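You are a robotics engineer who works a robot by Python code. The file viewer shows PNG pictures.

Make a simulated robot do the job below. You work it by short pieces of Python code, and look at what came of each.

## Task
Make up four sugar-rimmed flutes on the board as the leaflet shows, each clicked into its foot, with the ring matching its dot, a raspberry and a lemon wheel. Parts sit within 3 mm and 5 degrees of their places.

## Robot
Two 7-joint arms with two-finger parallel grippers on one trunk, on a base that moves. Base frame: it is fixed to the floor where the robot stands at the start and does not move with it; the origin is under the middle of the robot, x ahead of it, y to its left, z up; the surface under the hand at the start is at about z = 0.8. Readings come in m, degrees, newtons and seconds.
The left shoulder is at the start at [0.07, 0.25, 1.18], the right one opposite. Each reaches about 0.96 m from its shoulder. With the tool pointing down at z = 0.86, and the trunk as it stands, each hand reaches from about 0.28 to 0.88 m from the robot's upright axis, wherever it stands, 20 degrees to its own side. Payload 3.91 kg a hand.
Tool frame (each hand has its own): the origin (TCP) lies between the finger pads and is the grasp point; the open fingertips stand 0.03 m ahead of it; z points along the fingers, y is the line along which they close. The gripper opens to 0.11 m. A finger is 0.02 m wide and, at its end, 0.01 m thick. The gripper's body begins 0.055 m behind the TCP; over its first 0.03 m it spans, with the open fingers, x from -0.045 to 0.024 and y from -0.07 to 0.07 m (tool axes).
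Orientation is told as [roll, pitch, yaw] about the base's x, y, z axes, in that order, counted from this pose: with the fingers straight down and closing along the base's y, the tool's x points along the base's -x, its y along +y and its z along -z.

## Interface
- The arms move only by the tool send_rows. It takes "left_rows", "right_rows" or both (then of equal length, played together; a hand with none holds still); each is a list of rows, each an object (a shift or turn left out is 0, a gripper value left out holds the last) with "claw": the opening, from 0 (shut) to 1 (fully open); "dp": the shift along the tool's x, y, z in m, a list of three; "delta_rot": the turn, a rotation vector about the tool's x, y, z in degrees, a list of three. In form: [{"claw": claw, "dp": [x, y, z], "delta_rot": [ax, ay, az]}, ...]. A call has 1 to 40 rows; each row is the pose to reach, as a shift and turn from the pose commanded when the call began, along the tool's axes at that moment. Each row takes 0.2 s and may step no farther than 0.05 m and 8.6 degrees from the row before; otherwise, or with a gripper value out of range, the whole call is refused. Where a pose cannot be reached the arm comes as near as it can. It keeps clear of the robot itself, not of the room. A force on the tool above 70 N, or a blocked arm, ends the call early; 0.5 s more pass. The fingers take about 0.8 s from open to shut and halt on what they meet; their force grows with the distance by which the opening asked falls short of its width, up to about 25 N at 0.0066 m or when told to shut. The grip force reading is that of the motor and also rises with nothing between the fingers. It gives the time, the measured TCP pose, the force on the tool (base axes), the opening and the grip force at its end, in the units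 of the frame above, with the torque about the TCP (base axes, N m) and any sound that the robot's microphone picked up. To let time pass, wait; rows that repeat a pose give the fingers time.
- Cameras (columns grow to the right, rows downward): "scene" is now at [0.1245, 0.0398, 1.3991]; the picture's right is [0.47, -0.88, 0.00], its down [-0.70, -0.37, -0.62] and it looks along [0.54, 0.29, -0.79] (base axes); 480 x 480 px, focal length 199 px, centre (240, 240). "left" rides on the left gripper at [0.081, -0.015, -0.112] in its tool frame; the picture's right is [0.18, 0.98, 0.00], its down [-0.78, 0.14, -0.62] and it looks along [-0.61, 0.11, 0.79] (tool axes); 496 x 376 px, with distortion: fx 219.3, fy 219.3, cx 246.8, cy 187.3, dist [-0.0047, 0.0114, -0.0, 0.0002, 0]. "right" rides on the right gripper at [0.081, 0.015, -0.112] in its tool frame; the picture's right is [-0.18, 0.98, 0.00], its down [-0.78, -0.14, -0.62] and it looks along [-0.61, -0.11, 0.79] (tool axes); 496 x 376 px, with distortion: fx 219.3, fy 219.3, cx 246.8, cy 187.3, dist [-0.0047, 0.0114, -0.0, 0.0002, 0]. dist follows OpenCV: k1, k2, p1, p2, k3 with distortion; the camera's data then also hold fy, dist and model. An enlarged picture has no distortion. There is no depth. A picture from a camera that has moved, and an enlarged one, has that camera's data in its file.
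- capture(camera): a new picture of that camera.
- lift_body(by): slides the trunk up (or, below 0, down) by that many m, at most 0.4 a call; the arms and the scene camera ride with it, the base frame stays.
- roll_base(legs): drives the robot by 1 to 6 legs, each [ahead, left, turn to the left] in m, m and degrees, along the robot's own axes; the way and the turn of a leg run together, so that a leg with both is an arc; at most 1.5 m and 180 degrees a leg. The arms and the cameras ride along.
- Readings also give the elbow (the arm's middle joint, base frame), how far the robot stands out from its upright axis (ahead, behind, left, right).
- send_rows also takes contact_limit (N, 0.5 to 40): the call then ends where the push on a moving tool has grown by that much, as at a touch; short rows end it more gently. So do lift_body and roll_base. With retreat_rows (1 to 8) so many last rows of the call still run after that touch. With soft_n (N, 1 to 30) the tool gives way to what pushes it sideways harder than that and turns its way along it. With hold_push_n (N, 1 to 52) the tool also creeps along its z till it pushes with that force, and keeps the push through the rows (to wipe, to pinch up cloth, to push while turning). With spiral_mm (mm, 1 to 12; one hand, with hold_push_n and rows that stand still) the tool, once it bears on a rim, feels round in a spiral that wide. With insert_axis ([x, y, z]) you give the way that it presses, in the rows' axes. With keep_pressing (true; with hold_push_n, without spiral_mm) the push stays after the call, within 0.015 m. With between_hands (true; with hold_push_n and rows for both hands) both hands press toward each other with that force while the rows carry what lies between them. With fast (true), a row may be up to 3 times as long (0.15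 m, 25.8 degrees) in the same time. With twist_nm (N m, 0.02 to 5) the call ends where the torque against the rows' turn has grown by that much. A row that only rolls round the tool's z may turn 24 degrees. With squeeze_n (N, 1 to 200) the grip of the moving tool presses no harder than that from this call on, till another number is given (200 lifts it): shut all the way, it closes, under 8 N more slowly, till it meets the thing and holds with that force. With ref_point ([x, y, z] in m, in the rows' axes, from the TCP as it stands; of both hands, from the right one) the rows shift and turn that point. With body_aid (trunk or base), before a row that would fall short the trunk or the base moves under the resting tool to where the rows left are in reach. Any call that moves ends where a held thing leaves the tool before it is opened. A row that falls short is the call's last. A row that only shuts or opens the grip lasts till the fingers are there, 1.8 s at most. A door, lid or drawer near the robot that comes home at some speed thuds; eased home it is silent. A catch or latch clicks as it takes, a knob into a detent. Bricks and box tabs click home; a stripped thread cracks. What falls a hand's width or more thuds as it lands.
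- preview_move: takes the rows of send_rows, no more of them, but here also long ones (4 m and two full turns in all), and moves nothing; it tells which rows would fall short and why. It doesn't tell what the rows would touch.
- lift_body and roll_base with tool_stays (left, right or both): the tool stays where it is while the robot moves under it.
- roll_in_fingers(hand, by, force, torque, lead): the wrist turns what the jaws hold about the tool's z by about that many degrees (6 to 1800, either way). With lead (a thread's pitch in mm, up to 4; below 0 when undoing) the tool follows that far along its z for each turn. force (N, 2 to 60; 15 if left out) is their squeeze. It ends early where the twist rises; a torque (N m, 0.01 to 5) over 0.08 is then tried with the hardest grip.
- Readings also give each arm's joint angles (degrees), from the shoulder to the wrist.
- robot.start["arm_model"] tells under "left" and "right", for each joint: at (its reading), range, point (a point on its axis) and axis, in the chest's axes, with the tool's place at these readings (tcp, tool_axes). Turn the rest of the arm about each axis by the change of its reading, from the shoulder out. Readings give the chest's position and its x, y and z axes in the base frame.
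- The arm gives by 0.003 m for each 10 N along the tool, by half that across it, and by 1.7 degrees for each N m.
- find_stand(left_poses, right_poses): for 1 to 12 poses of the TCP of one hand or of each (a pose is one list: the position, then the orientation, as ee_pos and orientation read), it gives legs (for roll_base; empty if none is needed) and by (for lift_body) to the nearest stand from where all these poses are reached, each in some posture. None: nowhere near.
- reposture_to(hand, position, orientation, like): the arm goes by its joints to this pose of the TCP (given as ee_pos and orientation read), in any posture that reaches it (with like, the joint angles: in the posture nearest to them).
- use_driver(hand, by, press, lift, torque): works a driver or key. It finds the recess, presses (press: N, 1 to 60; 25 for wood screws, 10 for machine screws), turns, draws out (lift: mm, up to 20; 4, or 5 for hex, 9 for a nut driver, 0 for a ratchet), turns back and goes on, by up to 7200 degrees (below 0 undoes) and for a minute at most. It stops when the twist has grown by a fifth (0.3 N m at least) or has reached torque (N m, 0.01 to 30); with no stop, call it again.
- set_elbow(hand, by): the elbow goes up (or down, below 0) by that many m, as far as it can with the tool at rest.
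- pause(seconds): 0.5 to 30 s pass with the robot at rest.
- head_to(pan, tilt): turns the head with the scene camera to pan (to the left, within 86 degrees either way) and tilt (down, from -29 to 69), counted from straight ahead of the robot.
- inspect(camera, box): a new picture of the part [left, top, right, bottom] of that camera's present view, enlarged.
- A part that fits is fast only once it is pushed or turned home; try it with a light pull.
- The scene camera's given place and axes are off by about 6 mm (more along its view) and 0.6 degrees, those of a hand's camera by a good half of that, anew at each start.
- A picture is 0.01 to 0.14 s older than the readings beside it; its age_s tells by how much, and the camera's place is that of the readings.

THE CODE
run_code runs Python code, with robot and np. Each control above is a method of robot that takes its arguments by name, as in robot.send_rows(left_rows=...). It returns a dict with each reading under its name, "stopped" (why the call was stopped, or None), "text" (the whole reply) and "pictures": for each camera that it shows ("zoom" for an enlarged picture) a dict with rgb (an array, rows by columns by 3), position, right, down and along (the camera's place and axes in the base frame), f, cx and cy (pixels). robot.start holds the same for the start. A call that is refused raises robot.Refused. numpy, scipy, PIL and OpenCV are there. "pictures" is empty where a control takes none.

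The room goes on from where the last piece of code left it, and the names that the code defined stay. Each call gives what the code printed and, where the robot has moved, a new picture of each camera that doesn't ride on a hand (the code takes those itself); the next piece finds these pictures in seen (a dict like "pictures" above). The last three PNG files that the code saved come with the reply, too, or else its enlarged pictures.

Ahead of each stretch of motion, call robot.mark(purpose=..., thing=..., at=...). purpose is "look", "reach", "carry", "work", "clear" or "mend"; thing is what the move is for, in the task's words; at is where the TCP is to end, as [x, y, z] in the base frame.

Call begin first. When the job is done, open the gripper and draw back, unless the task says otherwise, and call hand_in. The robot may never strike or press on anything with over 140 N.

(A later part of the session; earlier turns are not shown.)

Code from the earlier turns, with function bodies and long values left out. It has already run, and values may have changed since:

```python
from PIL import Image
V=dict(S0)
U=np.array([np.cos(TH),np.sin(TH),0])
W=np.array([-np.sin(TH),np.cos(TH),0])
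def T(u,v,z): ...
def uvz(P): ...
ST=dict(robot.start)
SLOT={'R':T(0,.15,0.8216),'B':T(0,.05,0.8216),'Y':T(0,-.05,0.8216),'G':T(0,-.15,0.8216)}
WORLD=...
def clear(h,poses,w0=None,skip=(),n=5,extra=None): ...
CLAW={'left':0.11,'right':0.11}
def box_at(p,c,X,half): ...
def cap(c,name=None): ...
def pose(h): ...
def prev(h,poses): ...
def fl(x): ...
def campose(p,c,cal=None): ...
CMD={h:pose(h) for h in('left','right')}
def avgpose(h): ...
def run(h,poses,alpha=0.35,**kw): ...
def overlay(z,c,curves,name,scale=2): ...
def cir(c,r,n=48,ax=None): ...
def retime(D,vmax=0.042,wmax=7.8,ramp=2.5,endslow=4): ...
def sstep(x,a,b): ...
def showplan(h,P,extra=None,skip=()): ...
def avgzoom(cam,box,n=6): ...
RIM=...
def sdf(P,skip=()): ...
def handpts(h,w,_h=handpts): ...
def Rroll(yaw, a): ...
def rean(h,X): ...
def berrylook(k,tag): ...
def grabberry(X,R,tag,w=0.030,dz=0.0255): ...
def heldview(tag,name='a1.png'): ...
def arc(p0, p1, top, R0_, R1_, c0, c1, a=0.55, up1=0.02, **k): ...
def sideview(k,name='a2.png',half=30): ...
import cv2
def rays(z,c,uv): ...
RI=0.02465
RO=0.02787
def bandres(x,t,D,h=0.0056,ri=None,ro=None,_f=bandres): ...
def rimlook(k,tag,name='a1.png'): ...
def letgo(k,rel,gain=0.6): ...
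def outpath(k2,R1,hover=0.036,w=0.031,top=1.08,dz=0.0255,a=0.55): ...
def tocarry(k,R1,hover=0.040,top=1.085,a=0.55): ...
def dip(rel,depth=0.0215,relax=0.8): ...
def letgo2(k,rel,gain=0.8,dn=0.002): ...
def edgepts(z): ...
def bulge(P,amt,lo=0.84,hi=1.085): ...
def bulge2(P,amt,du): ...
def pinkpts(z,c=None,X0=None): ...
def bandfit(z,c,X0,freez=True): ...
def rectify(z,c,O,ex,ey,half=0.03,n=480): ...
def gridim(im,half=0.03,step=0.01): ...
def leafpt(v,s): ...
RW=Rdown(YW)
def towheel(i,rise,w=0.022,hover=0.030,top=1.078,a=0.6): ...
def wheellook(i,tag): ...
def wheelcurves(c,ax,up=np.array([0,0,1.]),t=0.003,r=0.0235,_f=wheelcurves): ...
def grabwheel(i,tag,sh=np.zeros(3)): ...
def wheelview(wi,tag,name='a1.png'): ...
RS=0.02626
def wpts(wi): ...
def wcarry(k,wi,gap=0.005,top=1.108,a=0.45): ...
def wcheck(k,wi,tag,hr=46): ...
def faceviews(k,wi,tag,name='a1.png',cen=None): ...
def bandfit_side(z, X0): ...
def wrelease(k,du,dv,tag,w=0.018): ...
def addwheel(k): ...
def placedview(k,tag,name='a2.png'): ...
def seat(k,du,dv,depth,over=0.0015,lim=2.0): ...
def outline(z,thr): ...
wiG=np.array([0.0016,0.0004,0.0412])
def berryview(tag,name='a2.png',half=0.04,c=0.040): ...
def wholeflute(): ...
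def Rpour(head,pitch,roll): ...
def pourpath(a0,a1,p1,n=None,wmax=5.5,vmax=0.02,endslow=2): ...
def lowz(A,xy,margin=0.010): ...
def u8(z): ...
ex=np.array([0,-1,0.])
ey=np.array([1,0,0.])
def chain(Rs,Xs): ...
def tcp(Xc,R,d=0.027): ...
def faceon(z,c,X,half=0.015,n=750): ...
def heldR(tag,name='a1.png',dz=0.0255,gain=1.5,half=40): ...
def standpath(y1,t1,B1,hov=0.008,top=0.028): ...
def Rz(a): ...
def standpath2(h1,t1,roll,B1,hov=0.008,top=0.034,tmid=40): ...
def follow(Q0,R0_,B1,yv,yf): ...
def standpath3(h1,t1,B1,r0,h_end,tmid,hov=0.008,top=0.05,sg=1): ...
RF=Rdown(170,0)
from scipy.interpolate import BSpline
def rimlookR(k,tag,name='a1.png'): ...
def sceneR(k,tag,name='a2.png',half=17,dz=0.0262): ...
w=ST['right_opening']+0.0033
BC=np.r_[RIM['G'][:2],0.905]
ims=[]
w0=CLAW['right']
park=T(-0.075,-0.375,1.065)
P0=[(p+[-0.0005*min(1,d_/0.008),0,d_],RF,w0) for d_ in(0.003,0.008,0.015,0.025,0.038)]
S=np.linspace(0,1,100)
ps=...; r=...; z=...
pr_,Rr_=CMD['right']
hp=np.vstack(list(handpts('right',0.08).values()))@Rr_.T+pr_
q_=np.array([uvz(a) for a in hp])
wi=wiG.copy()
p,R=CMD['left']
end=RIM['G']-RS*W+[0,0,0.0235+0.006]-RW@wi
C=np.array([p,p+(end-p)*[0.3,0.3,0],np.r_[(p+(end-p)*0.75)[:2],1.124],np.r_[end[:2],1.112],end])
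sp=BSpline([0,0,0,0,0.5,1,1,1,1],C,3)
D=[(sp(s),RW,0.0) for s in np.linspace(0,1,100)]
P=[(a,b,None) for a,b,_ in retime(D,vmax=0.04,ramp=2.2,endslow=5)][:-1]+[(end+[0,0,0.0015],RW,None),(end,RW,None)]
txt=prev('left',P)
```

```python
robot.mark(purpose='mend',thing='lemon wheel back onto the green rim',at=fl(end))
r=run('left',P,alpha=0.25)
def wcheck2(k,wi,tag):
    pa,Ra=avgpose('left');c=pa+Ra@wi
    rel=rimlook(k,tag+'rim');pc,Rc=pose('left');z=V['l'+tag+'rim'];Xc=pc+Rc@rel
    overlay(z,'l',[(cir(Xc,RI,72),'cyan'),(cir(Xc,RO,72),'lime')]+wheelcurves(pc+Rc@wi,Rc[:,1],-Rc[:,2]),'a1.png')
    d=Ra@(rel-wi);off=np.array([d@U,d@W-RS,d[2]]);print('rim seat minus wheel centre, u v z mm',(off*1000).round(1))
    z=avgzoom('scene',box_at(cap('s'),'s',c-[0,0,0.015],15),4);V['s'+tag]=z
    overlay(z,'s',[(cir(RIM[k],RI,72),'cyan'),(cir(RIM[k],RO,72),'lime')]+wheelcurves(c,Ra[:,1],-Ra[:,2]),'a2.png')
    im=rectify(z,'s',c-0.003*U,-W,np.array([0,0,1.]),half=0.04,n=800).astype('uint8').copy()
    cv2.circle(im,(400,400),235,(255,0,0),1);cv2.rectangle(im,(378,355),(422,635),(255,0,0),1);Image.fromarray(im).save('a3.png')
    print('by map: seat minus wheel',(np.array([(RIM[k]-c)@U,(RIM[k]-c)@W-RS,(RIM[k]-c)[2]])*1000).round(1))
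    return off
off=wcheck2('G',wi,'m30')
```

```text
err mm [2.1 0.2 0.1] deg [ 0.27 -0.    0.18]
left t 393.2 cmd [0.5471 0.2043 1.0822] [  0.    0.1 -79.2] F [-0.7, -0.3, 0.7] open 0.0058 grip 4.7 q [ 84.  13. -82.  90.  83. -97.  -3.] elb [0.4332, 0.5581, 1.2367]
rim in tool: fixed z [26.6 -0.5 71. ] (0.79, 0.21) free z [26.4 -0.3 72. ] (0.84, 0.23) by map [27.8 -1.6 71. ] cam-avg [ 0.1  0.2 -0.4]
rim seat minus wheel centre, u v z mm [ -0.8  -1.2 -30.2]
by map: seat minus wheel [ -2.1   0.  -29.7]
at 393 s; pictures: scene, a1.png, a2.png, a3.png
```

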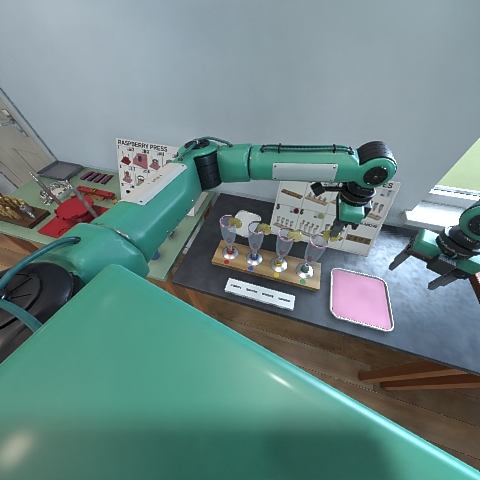

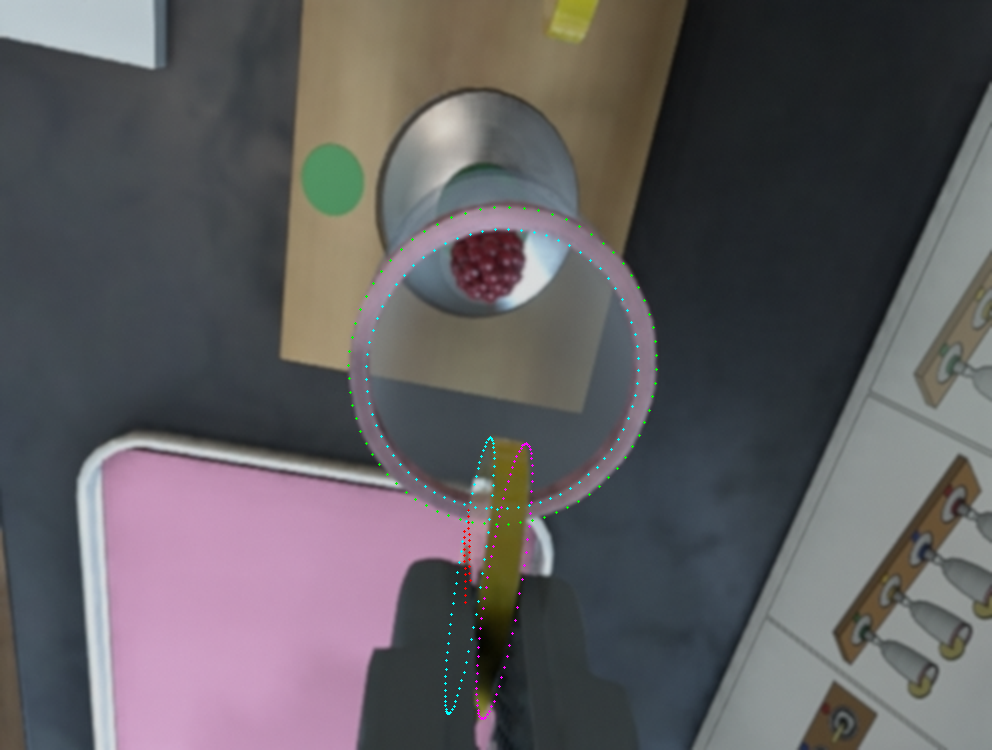

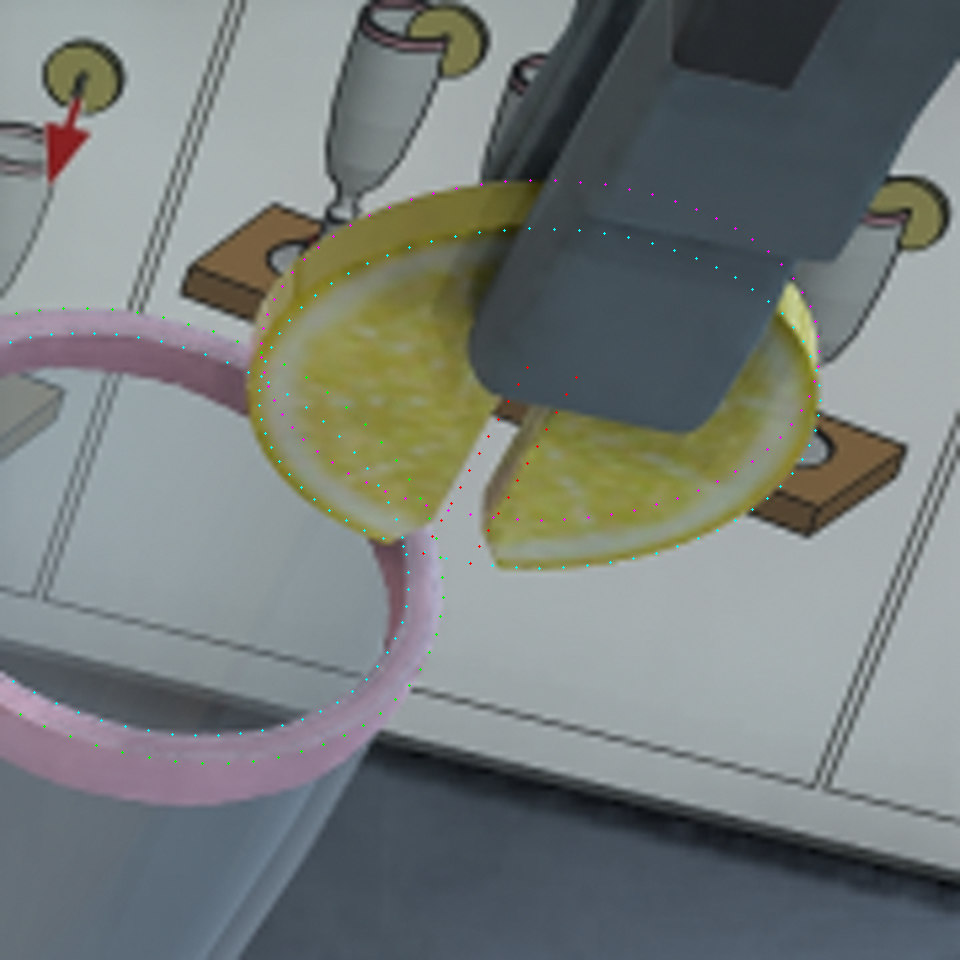

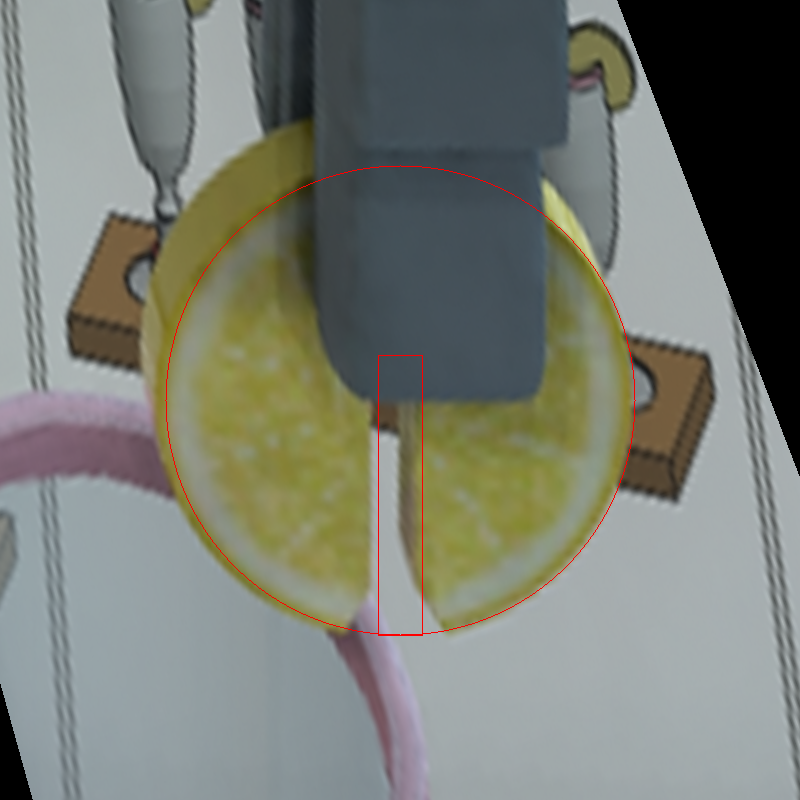

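```python
p,R=CMD['left'];q=p-0.0005*U-0.0016*W
robot.mark(purpose='mend',thing='lemon wheel back onto the green rim',at=fl(q-[0,0,0.0345]))
r=run('left',[(q-[0,0,z_],RW,None) for z_ in(0.002,0.0066,0.0112,0.0158,0.0204,0.025)],contact_limit=2.0,alpha=0.2)
off=wcheck2('G',wi,'m31')
```

```text
err mm [ 0.8 -0.3  0.9] deg [ 0.25 -0.06  0.18]
left t 394.8 cmd [0.5471 0.2026 1.0574] [  0.    0.  -79.2] F [0.1, 0.0, 0.7] open 0.0058 grip 4.3 q [ 82.  13. -83.  90.  82. -95.  -3.] elb [0.4336, 0.5546, 1.2236]
rim in tool: fixed z [27.3  0.9 46.7] (0.62, 0.21) free z [27.3  0.9 46.5] (0.61, 0.2) by map [29.8 -0.4 46.7] cam-avg [-0.2  0.8 -0.8]
rim seat minus wheel centre, u v z mm [ 0.4 -0.6 -5.3]
by map: seat minus wheel [-0.8  1.9 -5.4]
at 395 s; pictures: scene, a1.png, a2.png, a3.png
```

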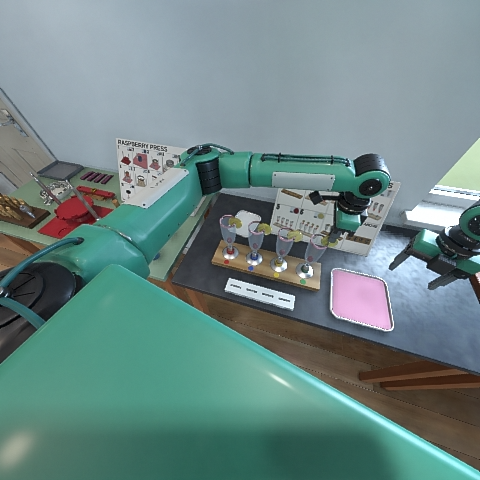

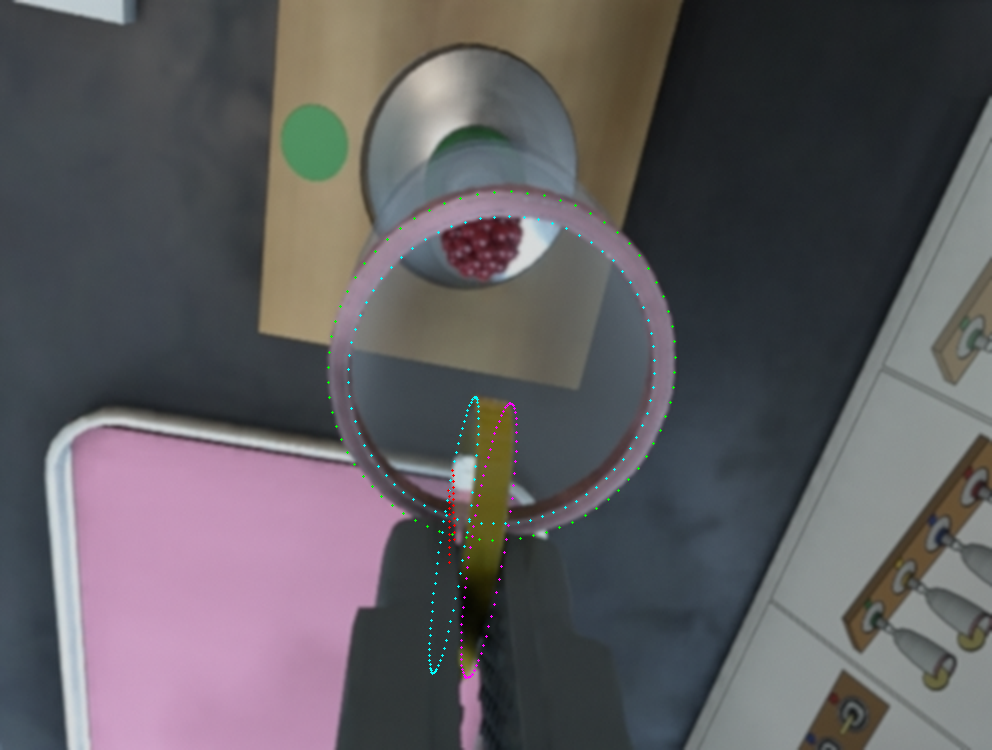

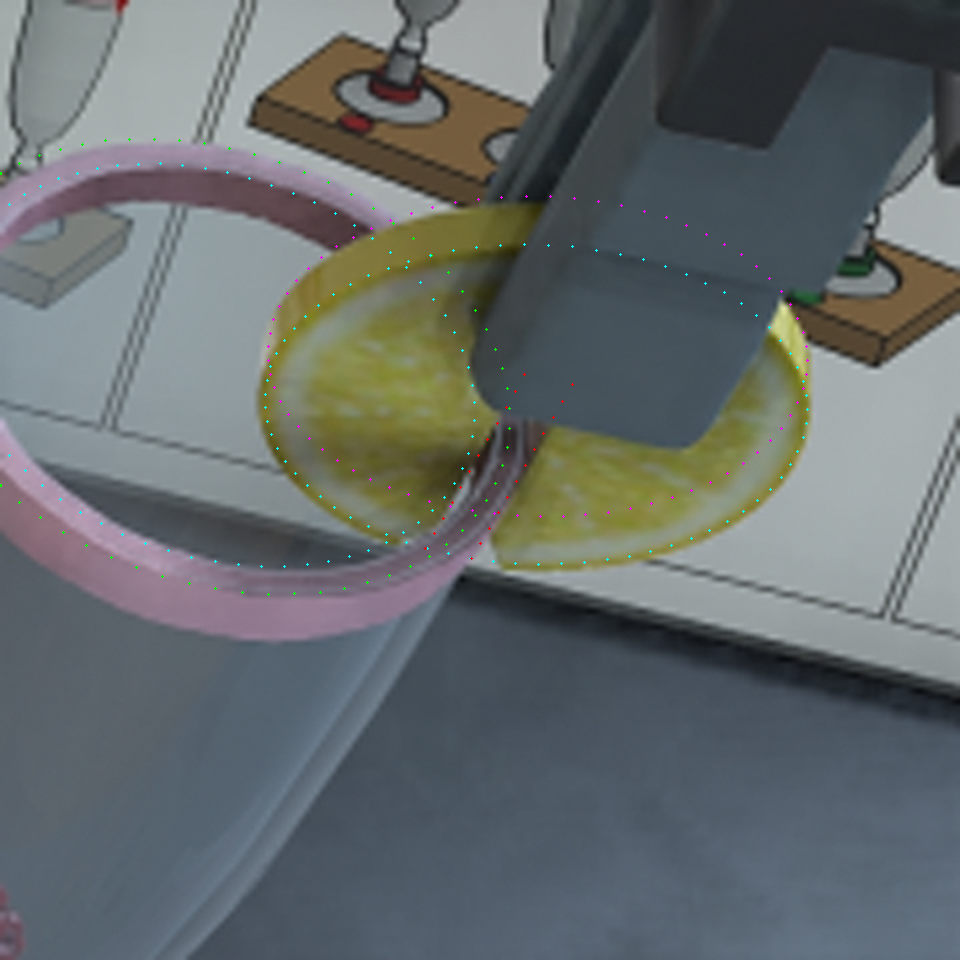

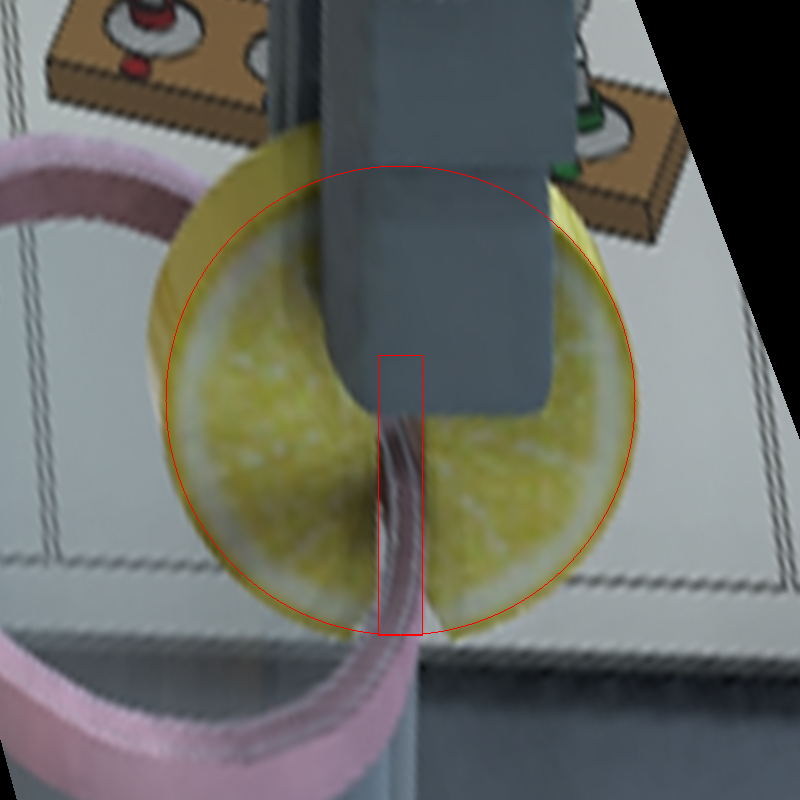

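```python
ps=cap('s')
for k in 'GY':
    zs=avgzoom('scene',box_at(ps,'s',RIM[k],15),4);V['sm32'+k]=zs;f=bandfit(zs,'s',RIM[k],False);d=f[0]-RIM[k];print(k,f,'uv mm',round(d@U*1000,1),round(d@W*1000,1))
overlay(V['sm32G'],'s',[(cir(RIM['G'],RI,72),'cyan'),(cir(RIM['G'],RO,72),'lime')],'a1.png')
z=avgzoom('scene',box_at(ps,'s',SLOT['G']+[0,0,0.03],22),3);V['sm32']=z
ims=[gridim(rectify(V[k],'s',np.r_[SLOT['G'][:2],0.8224],ex,ey,half=0.05,n=600),half=0.05) for k in('sm17','sm32')]
Image.fromarray(np.hstack(ims).astype('uint8')).save('a2.png')
print(ps['position'],V['sm17']['position'],V['sm30']['position'])
```

```text
G (array([0.542 , 0.2299, 1.0115]), 0.69, 0.25) uv mm -0.1 -1.8
Y (array([0.5233, 0.3297, 1.0115]), 0.77, 0.2) uv mm -0.1 0.0
[0.0968 0.272  1.4969] [0.0955 0.2751 1.4987] [0.0967 0.2721 1.4969]
at 395 s; pictures: a1.png, a2.png
```

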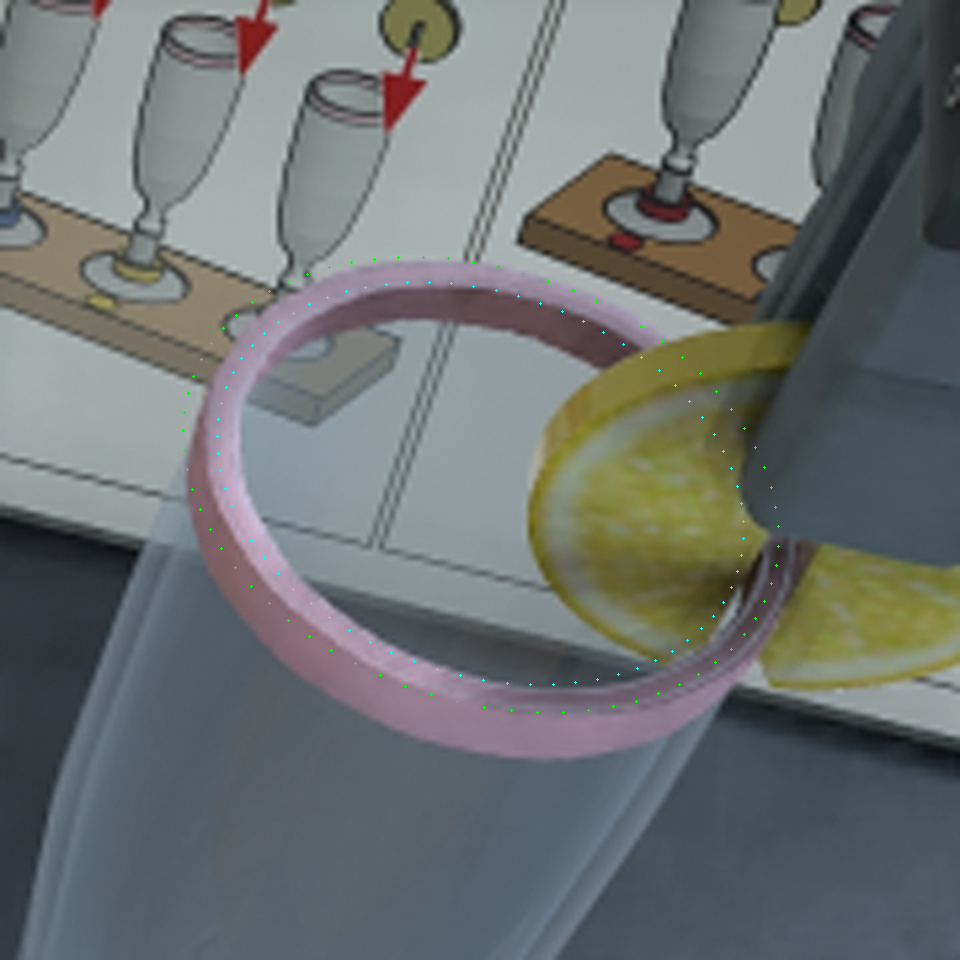

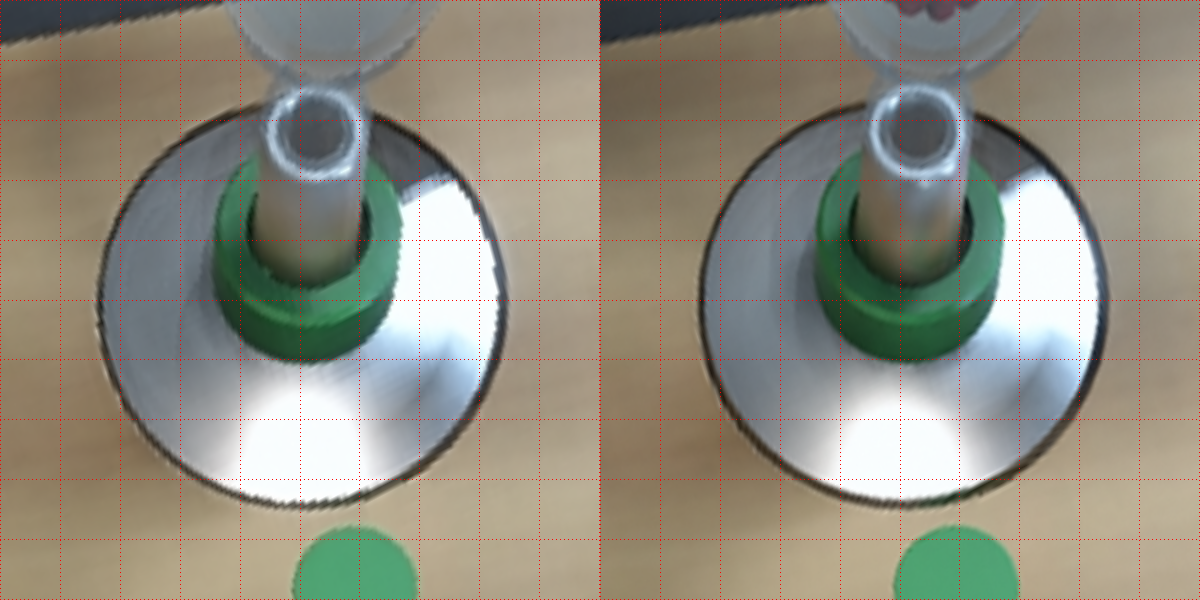

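```python
p,R=CMD['left'];q=p+0.0019*W
robot.mark(purpose='mend',thing='lemon wheel back onto the green rim',at=fl(q-[0,0,0.0098]))
r=run('left',[(q-[0,0,z_],RW,None) for z_ in(0.001,0.004,0.0068,0.009,0.0105,0.0118)],contact_limit=2.0,alpha=0.2)
off=wcheck2('G',wi,'m33')
ps=cap('s');zs=avgzoom('scene',box_at(ps,'s',RIM['G'],15),4);f=bandfit(zs,'s',RIM['G'],False);d=f[0]-RIM['G'];print(f,'uv mm',round(d@U*1000,1),round(d@W*1000,1))
```

```text
err mm [ 0.2 -0.9  0. ] deg [0.26 0.04 0.22]
left t 396.5 cmd [0.5468 0.2043 1.048 ] [  0.    0.1 -79.2] F [-0.4, -0.3, 1.0] open 0.0058 grip 4.3 q [ 81.  13. -84.  90.  81. -94.  -3.] elb [0.4344, 0.5557, 1.2183]
STOPPED stopped in row 6 (left hand): the force on the tool changed by as much as was asked; the commanded pose now lies on the row's line, as far along as the tool got
rim in tool: fixed z [27.4  1.3 36.6] (0.69, 0.2) free z [27.4  1.3 36.6] (0.68, 0.2) by map [28.4  0.3 36.7] cam-avg [-0.3  0.  -1.1]
rim seat minus wheel centre, u v z mm [ 0.8 -0.5  4.7]
by map: seat minus wheel [-0.2  0.5  4.7]
(array([0.5415, 0.2314, 1.0115]), 0.73, 0.24) uv mm -0.3 -0.3
at 396 s; pictures: scene, a1.png, a2.png, a3.png
```

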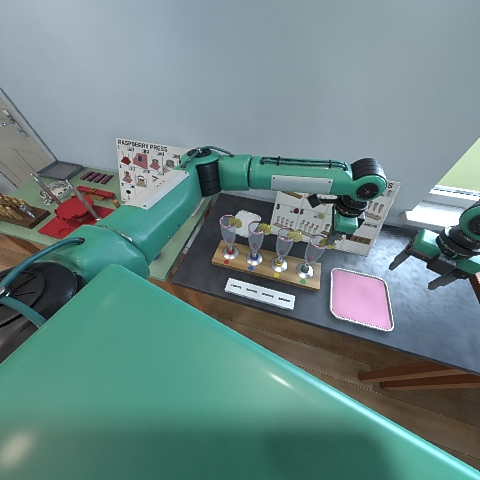

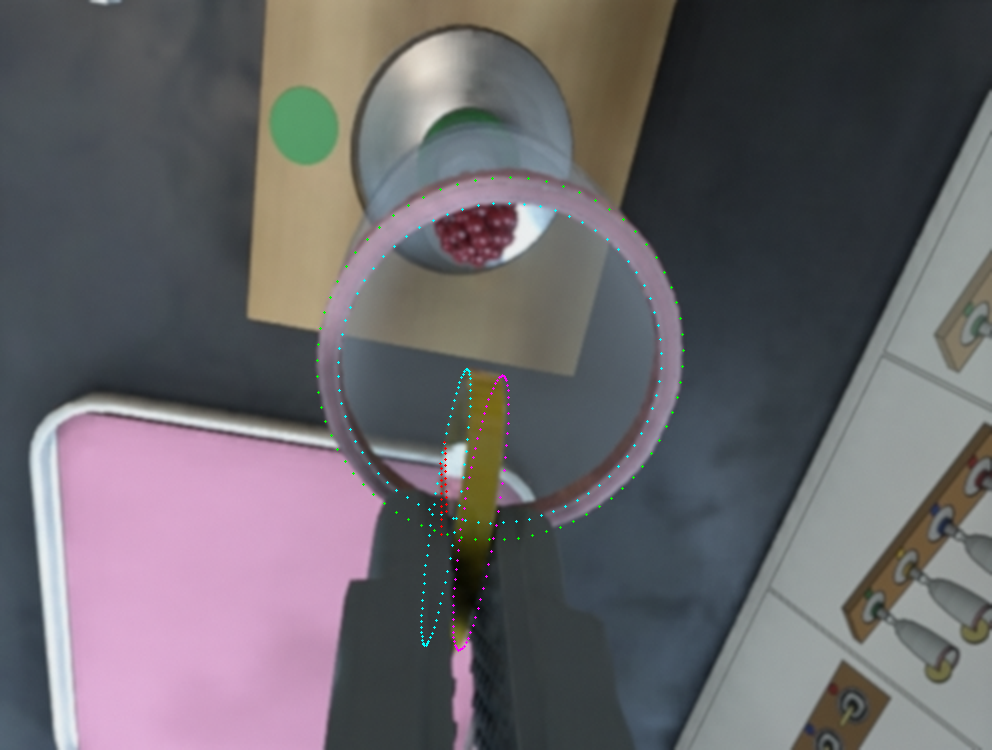

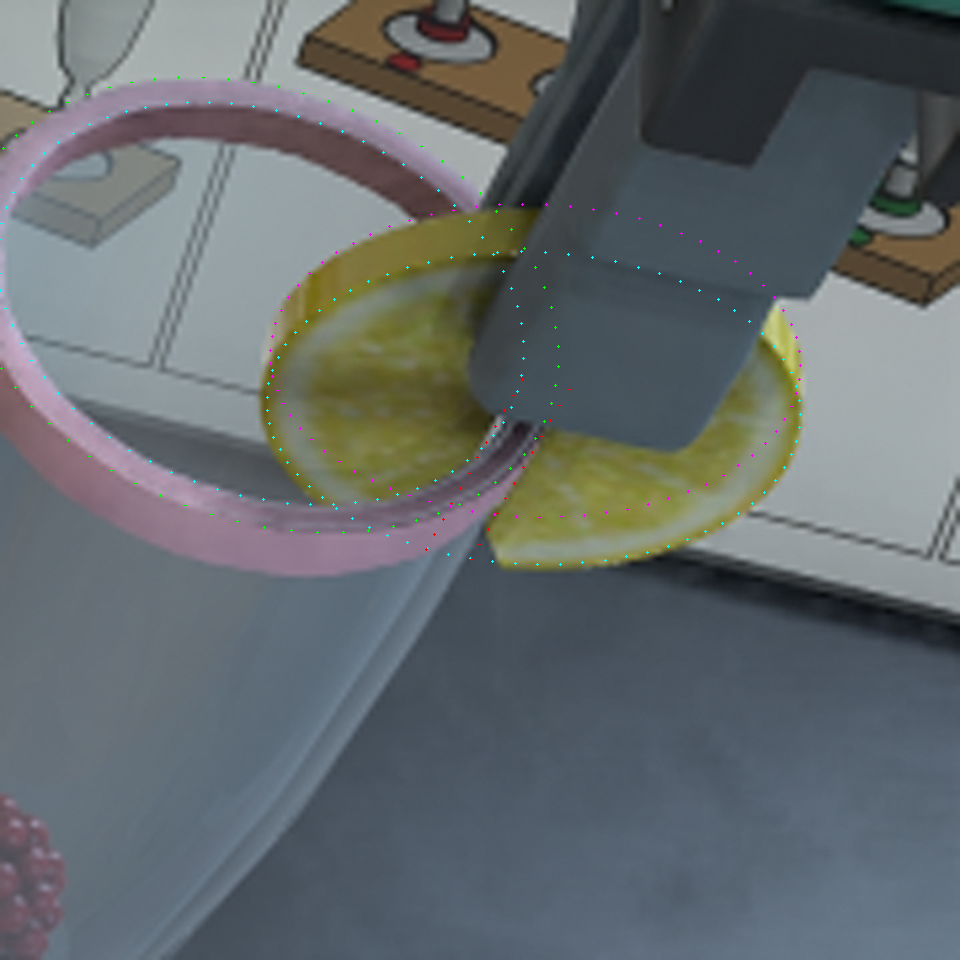

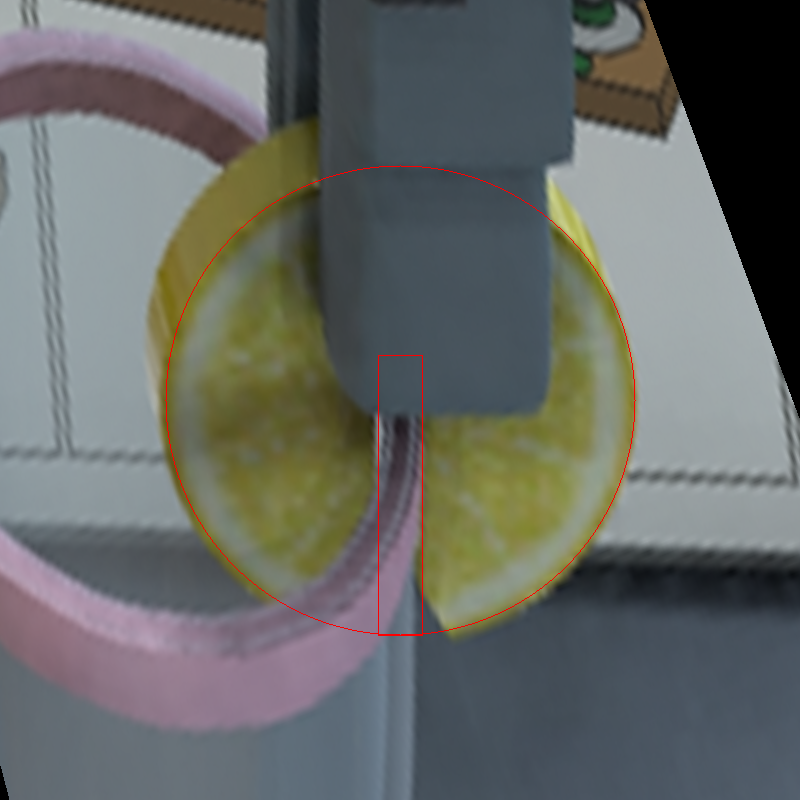

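```python
p,R=CMD['left']
robot.mark(purpose='clear',thing='lemon wheel',at=fl(p+[0,0,0.03]))
r=run('left',[(p,R,0.018)],alpha=0.1)
off=wcheck2('G',wi,'m34');addwheel('G')
park=T(-0.035,0.265,1.125)
P0=[(p+[0,0,d_],RW,0.018) for d_ in(0.003,0.009,0.018)]
C=np.array([p+[0,0,0.018],p+[0,0,0.055],np.r_[(p+(park-p)*0.2)[:2],1.118],np.r_[(p+(park-p)*0.7)[:2],1.125],park])
sp=BSpline([0,0,0,0,0.5,1,1,1,1],C,3)
D=[(sp(s),RW,0.018+(0.08-0.018)*float(sstep(s,0.35,0.9))) for s in np.linspace(0,1,100)]
P=P0+retime(D,vmax=0.044,ramp=1.6,endslow=3)
Q=showplan('left',P);print(clear('left',P[4:],n=4))
```

```text
err mm [-0.  -0.5 -0.1] deg [-0.06 -0.09  0.11]
left t 397.1 cmd [0.5468 0.2043 1.048 ] [  0.    0.  -79.1] F [-0.9, -1.1, -0.3] open 0.0175 grip 0.0 q [ 81.  14. -83.  90.  81. -94.  -3.] elb [0.4316, 0.5565, 1.2169]
   left_mean force : [0.24, -0.17, 0.74]
   right_mean force : [0.03, 0.11, 0.08]
rim in tool: fixed z [27.7  1.5 36.5] (0.57, 0.2) free z [27.8  1.5 36. ] (0.57, 0.19) by map [28.4  0.4 36.5] cam-avg [-0.3  0.1 -1. ]
rim seat minus wheel centre, u v z mm [ 1.  -0.1  5. ]
by map: seat minus wheel [-0.1  0.5  4.7]
16 rows [(('tip', 'LG'), 5, 0), (('tip', 'FG'), 12, 0), (('fing', 'LG'), 18, 0), (('fing', 'FG'), 39, 0), (('tip', 'LY'), 52, 5), (('tip', 'LB'), 58, 7)]
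[[ 81.  14. -83.  89.  81. -94.  -4.]
 [ 84.  25. -79. 101.  86. -99.  -4.]
 [ 83.  55. -75. 119.  90. -99. -16.]
 [ 81.  78. -74. 121.  92. -97. -36.]] [ 81.  78. -74. 121.  92. -97. -36.] elbow [0.15 0.87 1.27] 0.0 (np.float64(0.071), 'rh', 2) every row is in reach
[(('tip', 'LG'), 44, 0), (('tip', 'LY'), 52, 1), (('tip', 'LB'), 58, 3), (('tip', 'LR'), 64, 6)]
at 397 s; pictures: scene, a1.png, a2.png, a3.png
```

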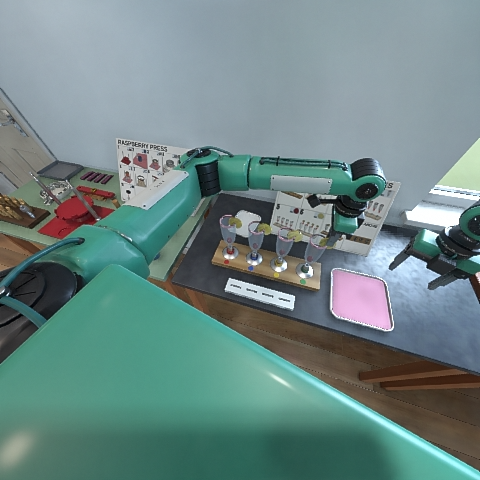

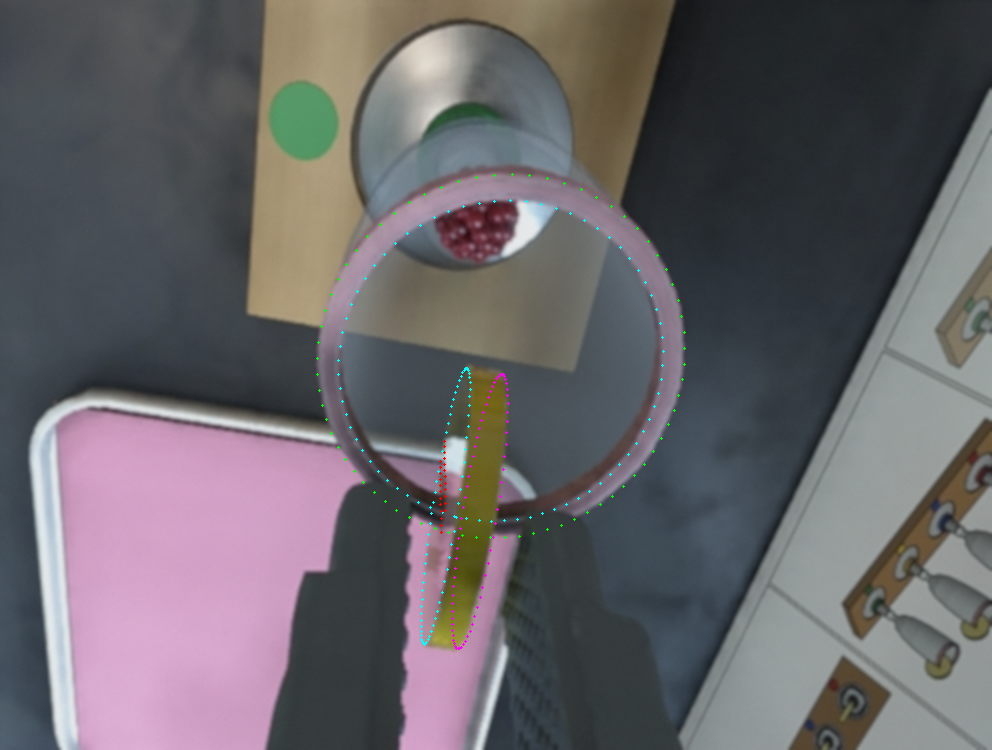

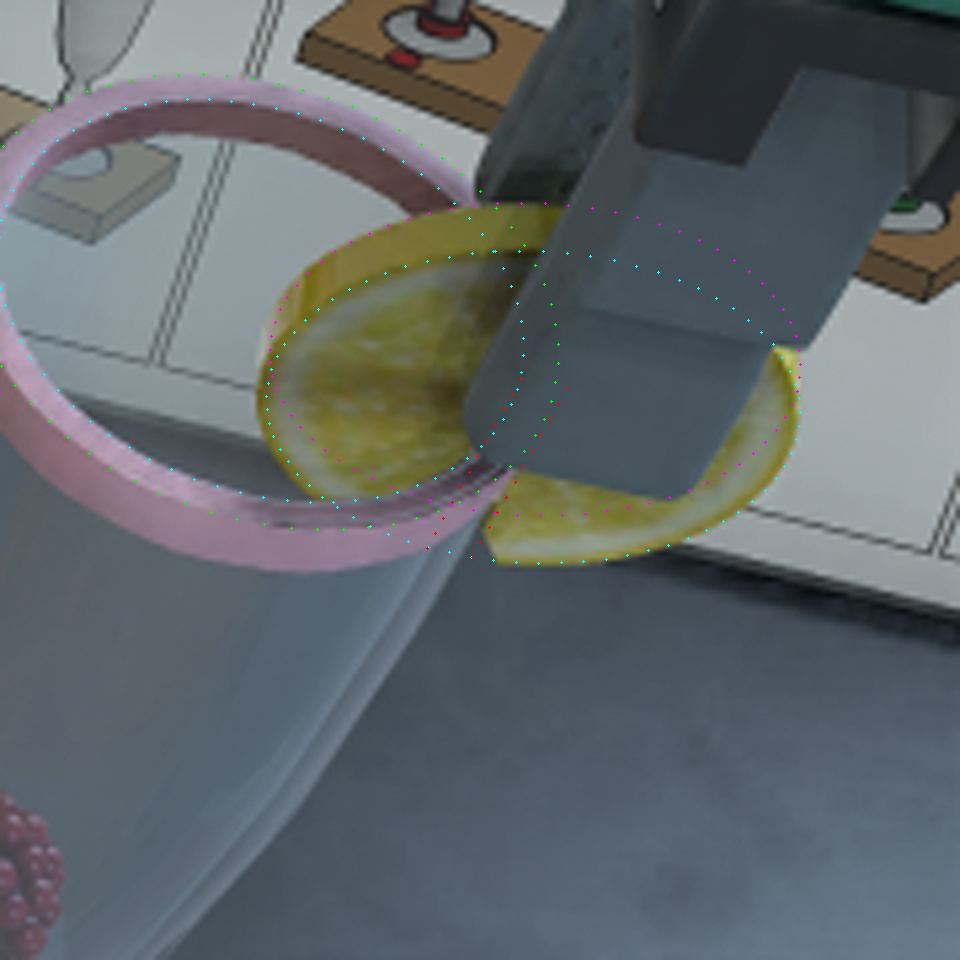

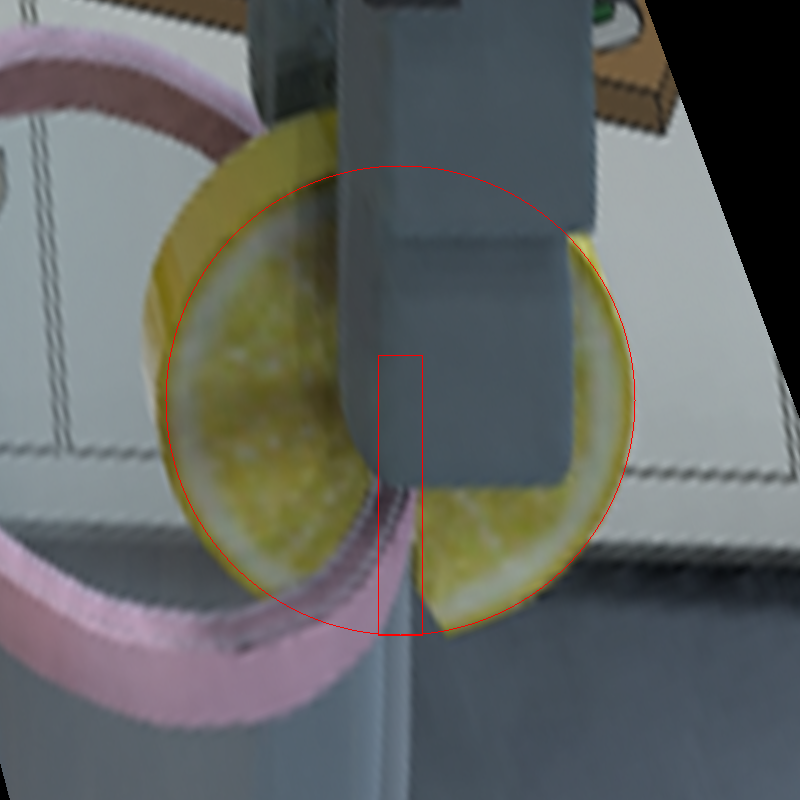

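```python
robot.mark(purpose='clear',thing='lemon wheel',at=fl(park))
r=run('left',P,alpha=0.25)
ps=cap('s')
cen=0.5*(RIM['B']+RIM['Y'])-[0,0,0.085]
z=avgzoom('scene',box_at(ps,'s',cen,62),4);Image.fromarray(u8(z)).resize((1100,1100),Image.LANCZOS).save('a1.png')
rowsA=[];rowsB=[];rowsC=[]
for k in 'RBYG':
    zs=avgzoom('scene',box_at(ps,'s',RIM[k]-0.012*W,17),4);V['sF'+k]=zs
    f=bandfit(zs,'s',RIM[k],False);d=f[0]-SLOT[k];print(k,'rim minus recess u,v mm',round(d@U*1000,1),round(d@W*1000,1),'minus map',((f[0]-RIM[k])*1000).round(1),f[1:])
    c=f[0]-RS*W-[0,0,0.0045]
    im=rectify(zs,'s',c-0.003*U,-W,np.array([0,0,1.]),half=0.03,n=360).astype('uint8').copy()
    cv2.circle(im,(180,180),141,(255,0,0),1);cv2.rectangle(im,(167,153),(193,321),(255,0,0),1);rowsA.append(im)
    c=np.r_[f[0][:2],0.9075];zb=avgzoom('scene',box_at(ps,'s',c,9),6)
    rowsB.append(gridim(np.clip(faceon(zb,'s',c,half=0.02,n=360)[0]*1.3,0,255),half=0.02,step=0.01).astype('uint8'))
    zf=avgzoom('scene',box_at(ps,'s',SLOT[k]+[0,0,0.01],19),3)
    rowsC.append(np.clip(rectify(zf,'s',SLOT[k]-0.008*U,-W,U,half=0.05,n=360),0,255).astype('uint8'))
Image.fromarray(np.vstack([np.hstack(rowsA),np.hstack(rowsB),np.hstack(rowsC)])).save('a2.png')
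z=avgzoom('scene',[268,158,404,262],4);Image.fromarray(u8(z)).resize((1200,int(1200*z['rgb'].shape[0]/z['rgb'].shape[1])),Image.LANCZOS).save('a3.png')
```

```text
err mm [ 1.   0.6 -0.5] deg [-0.19 -0.05 -0.04]
left t 401.5 cmd [0.4305 0.6332 1.1249] [  0.   -0.  -79.2] F [0.5, -0.3, -0.1] open 0.0798 grip 0.1 q [ 77.  78. -70. 121.  91. -98. -35.] elb [0.1499, 0.8715, 1.2659]
R rim minus recess u,v mm -0.7 -0.9 minus map [-0.1  0.1  0. ] (0.76, 0.15)
B rim minus recess u,v mm -0.2 -0.7 minus map [ 0.1 -0.   0. ] (0.79, 0.16)
Y rim minus recess u,v mm -0.4 -0.3 minus map [-0.   0.1  0. ] (0.79, 0.17)
G rim minus recess u,v mm -0.6 -0.1 minus map [ 0.1 -0.   0. ] (0.78, 0.17)
at 402 s; pictures: scene, a1.png, a2.png, a3.png
```

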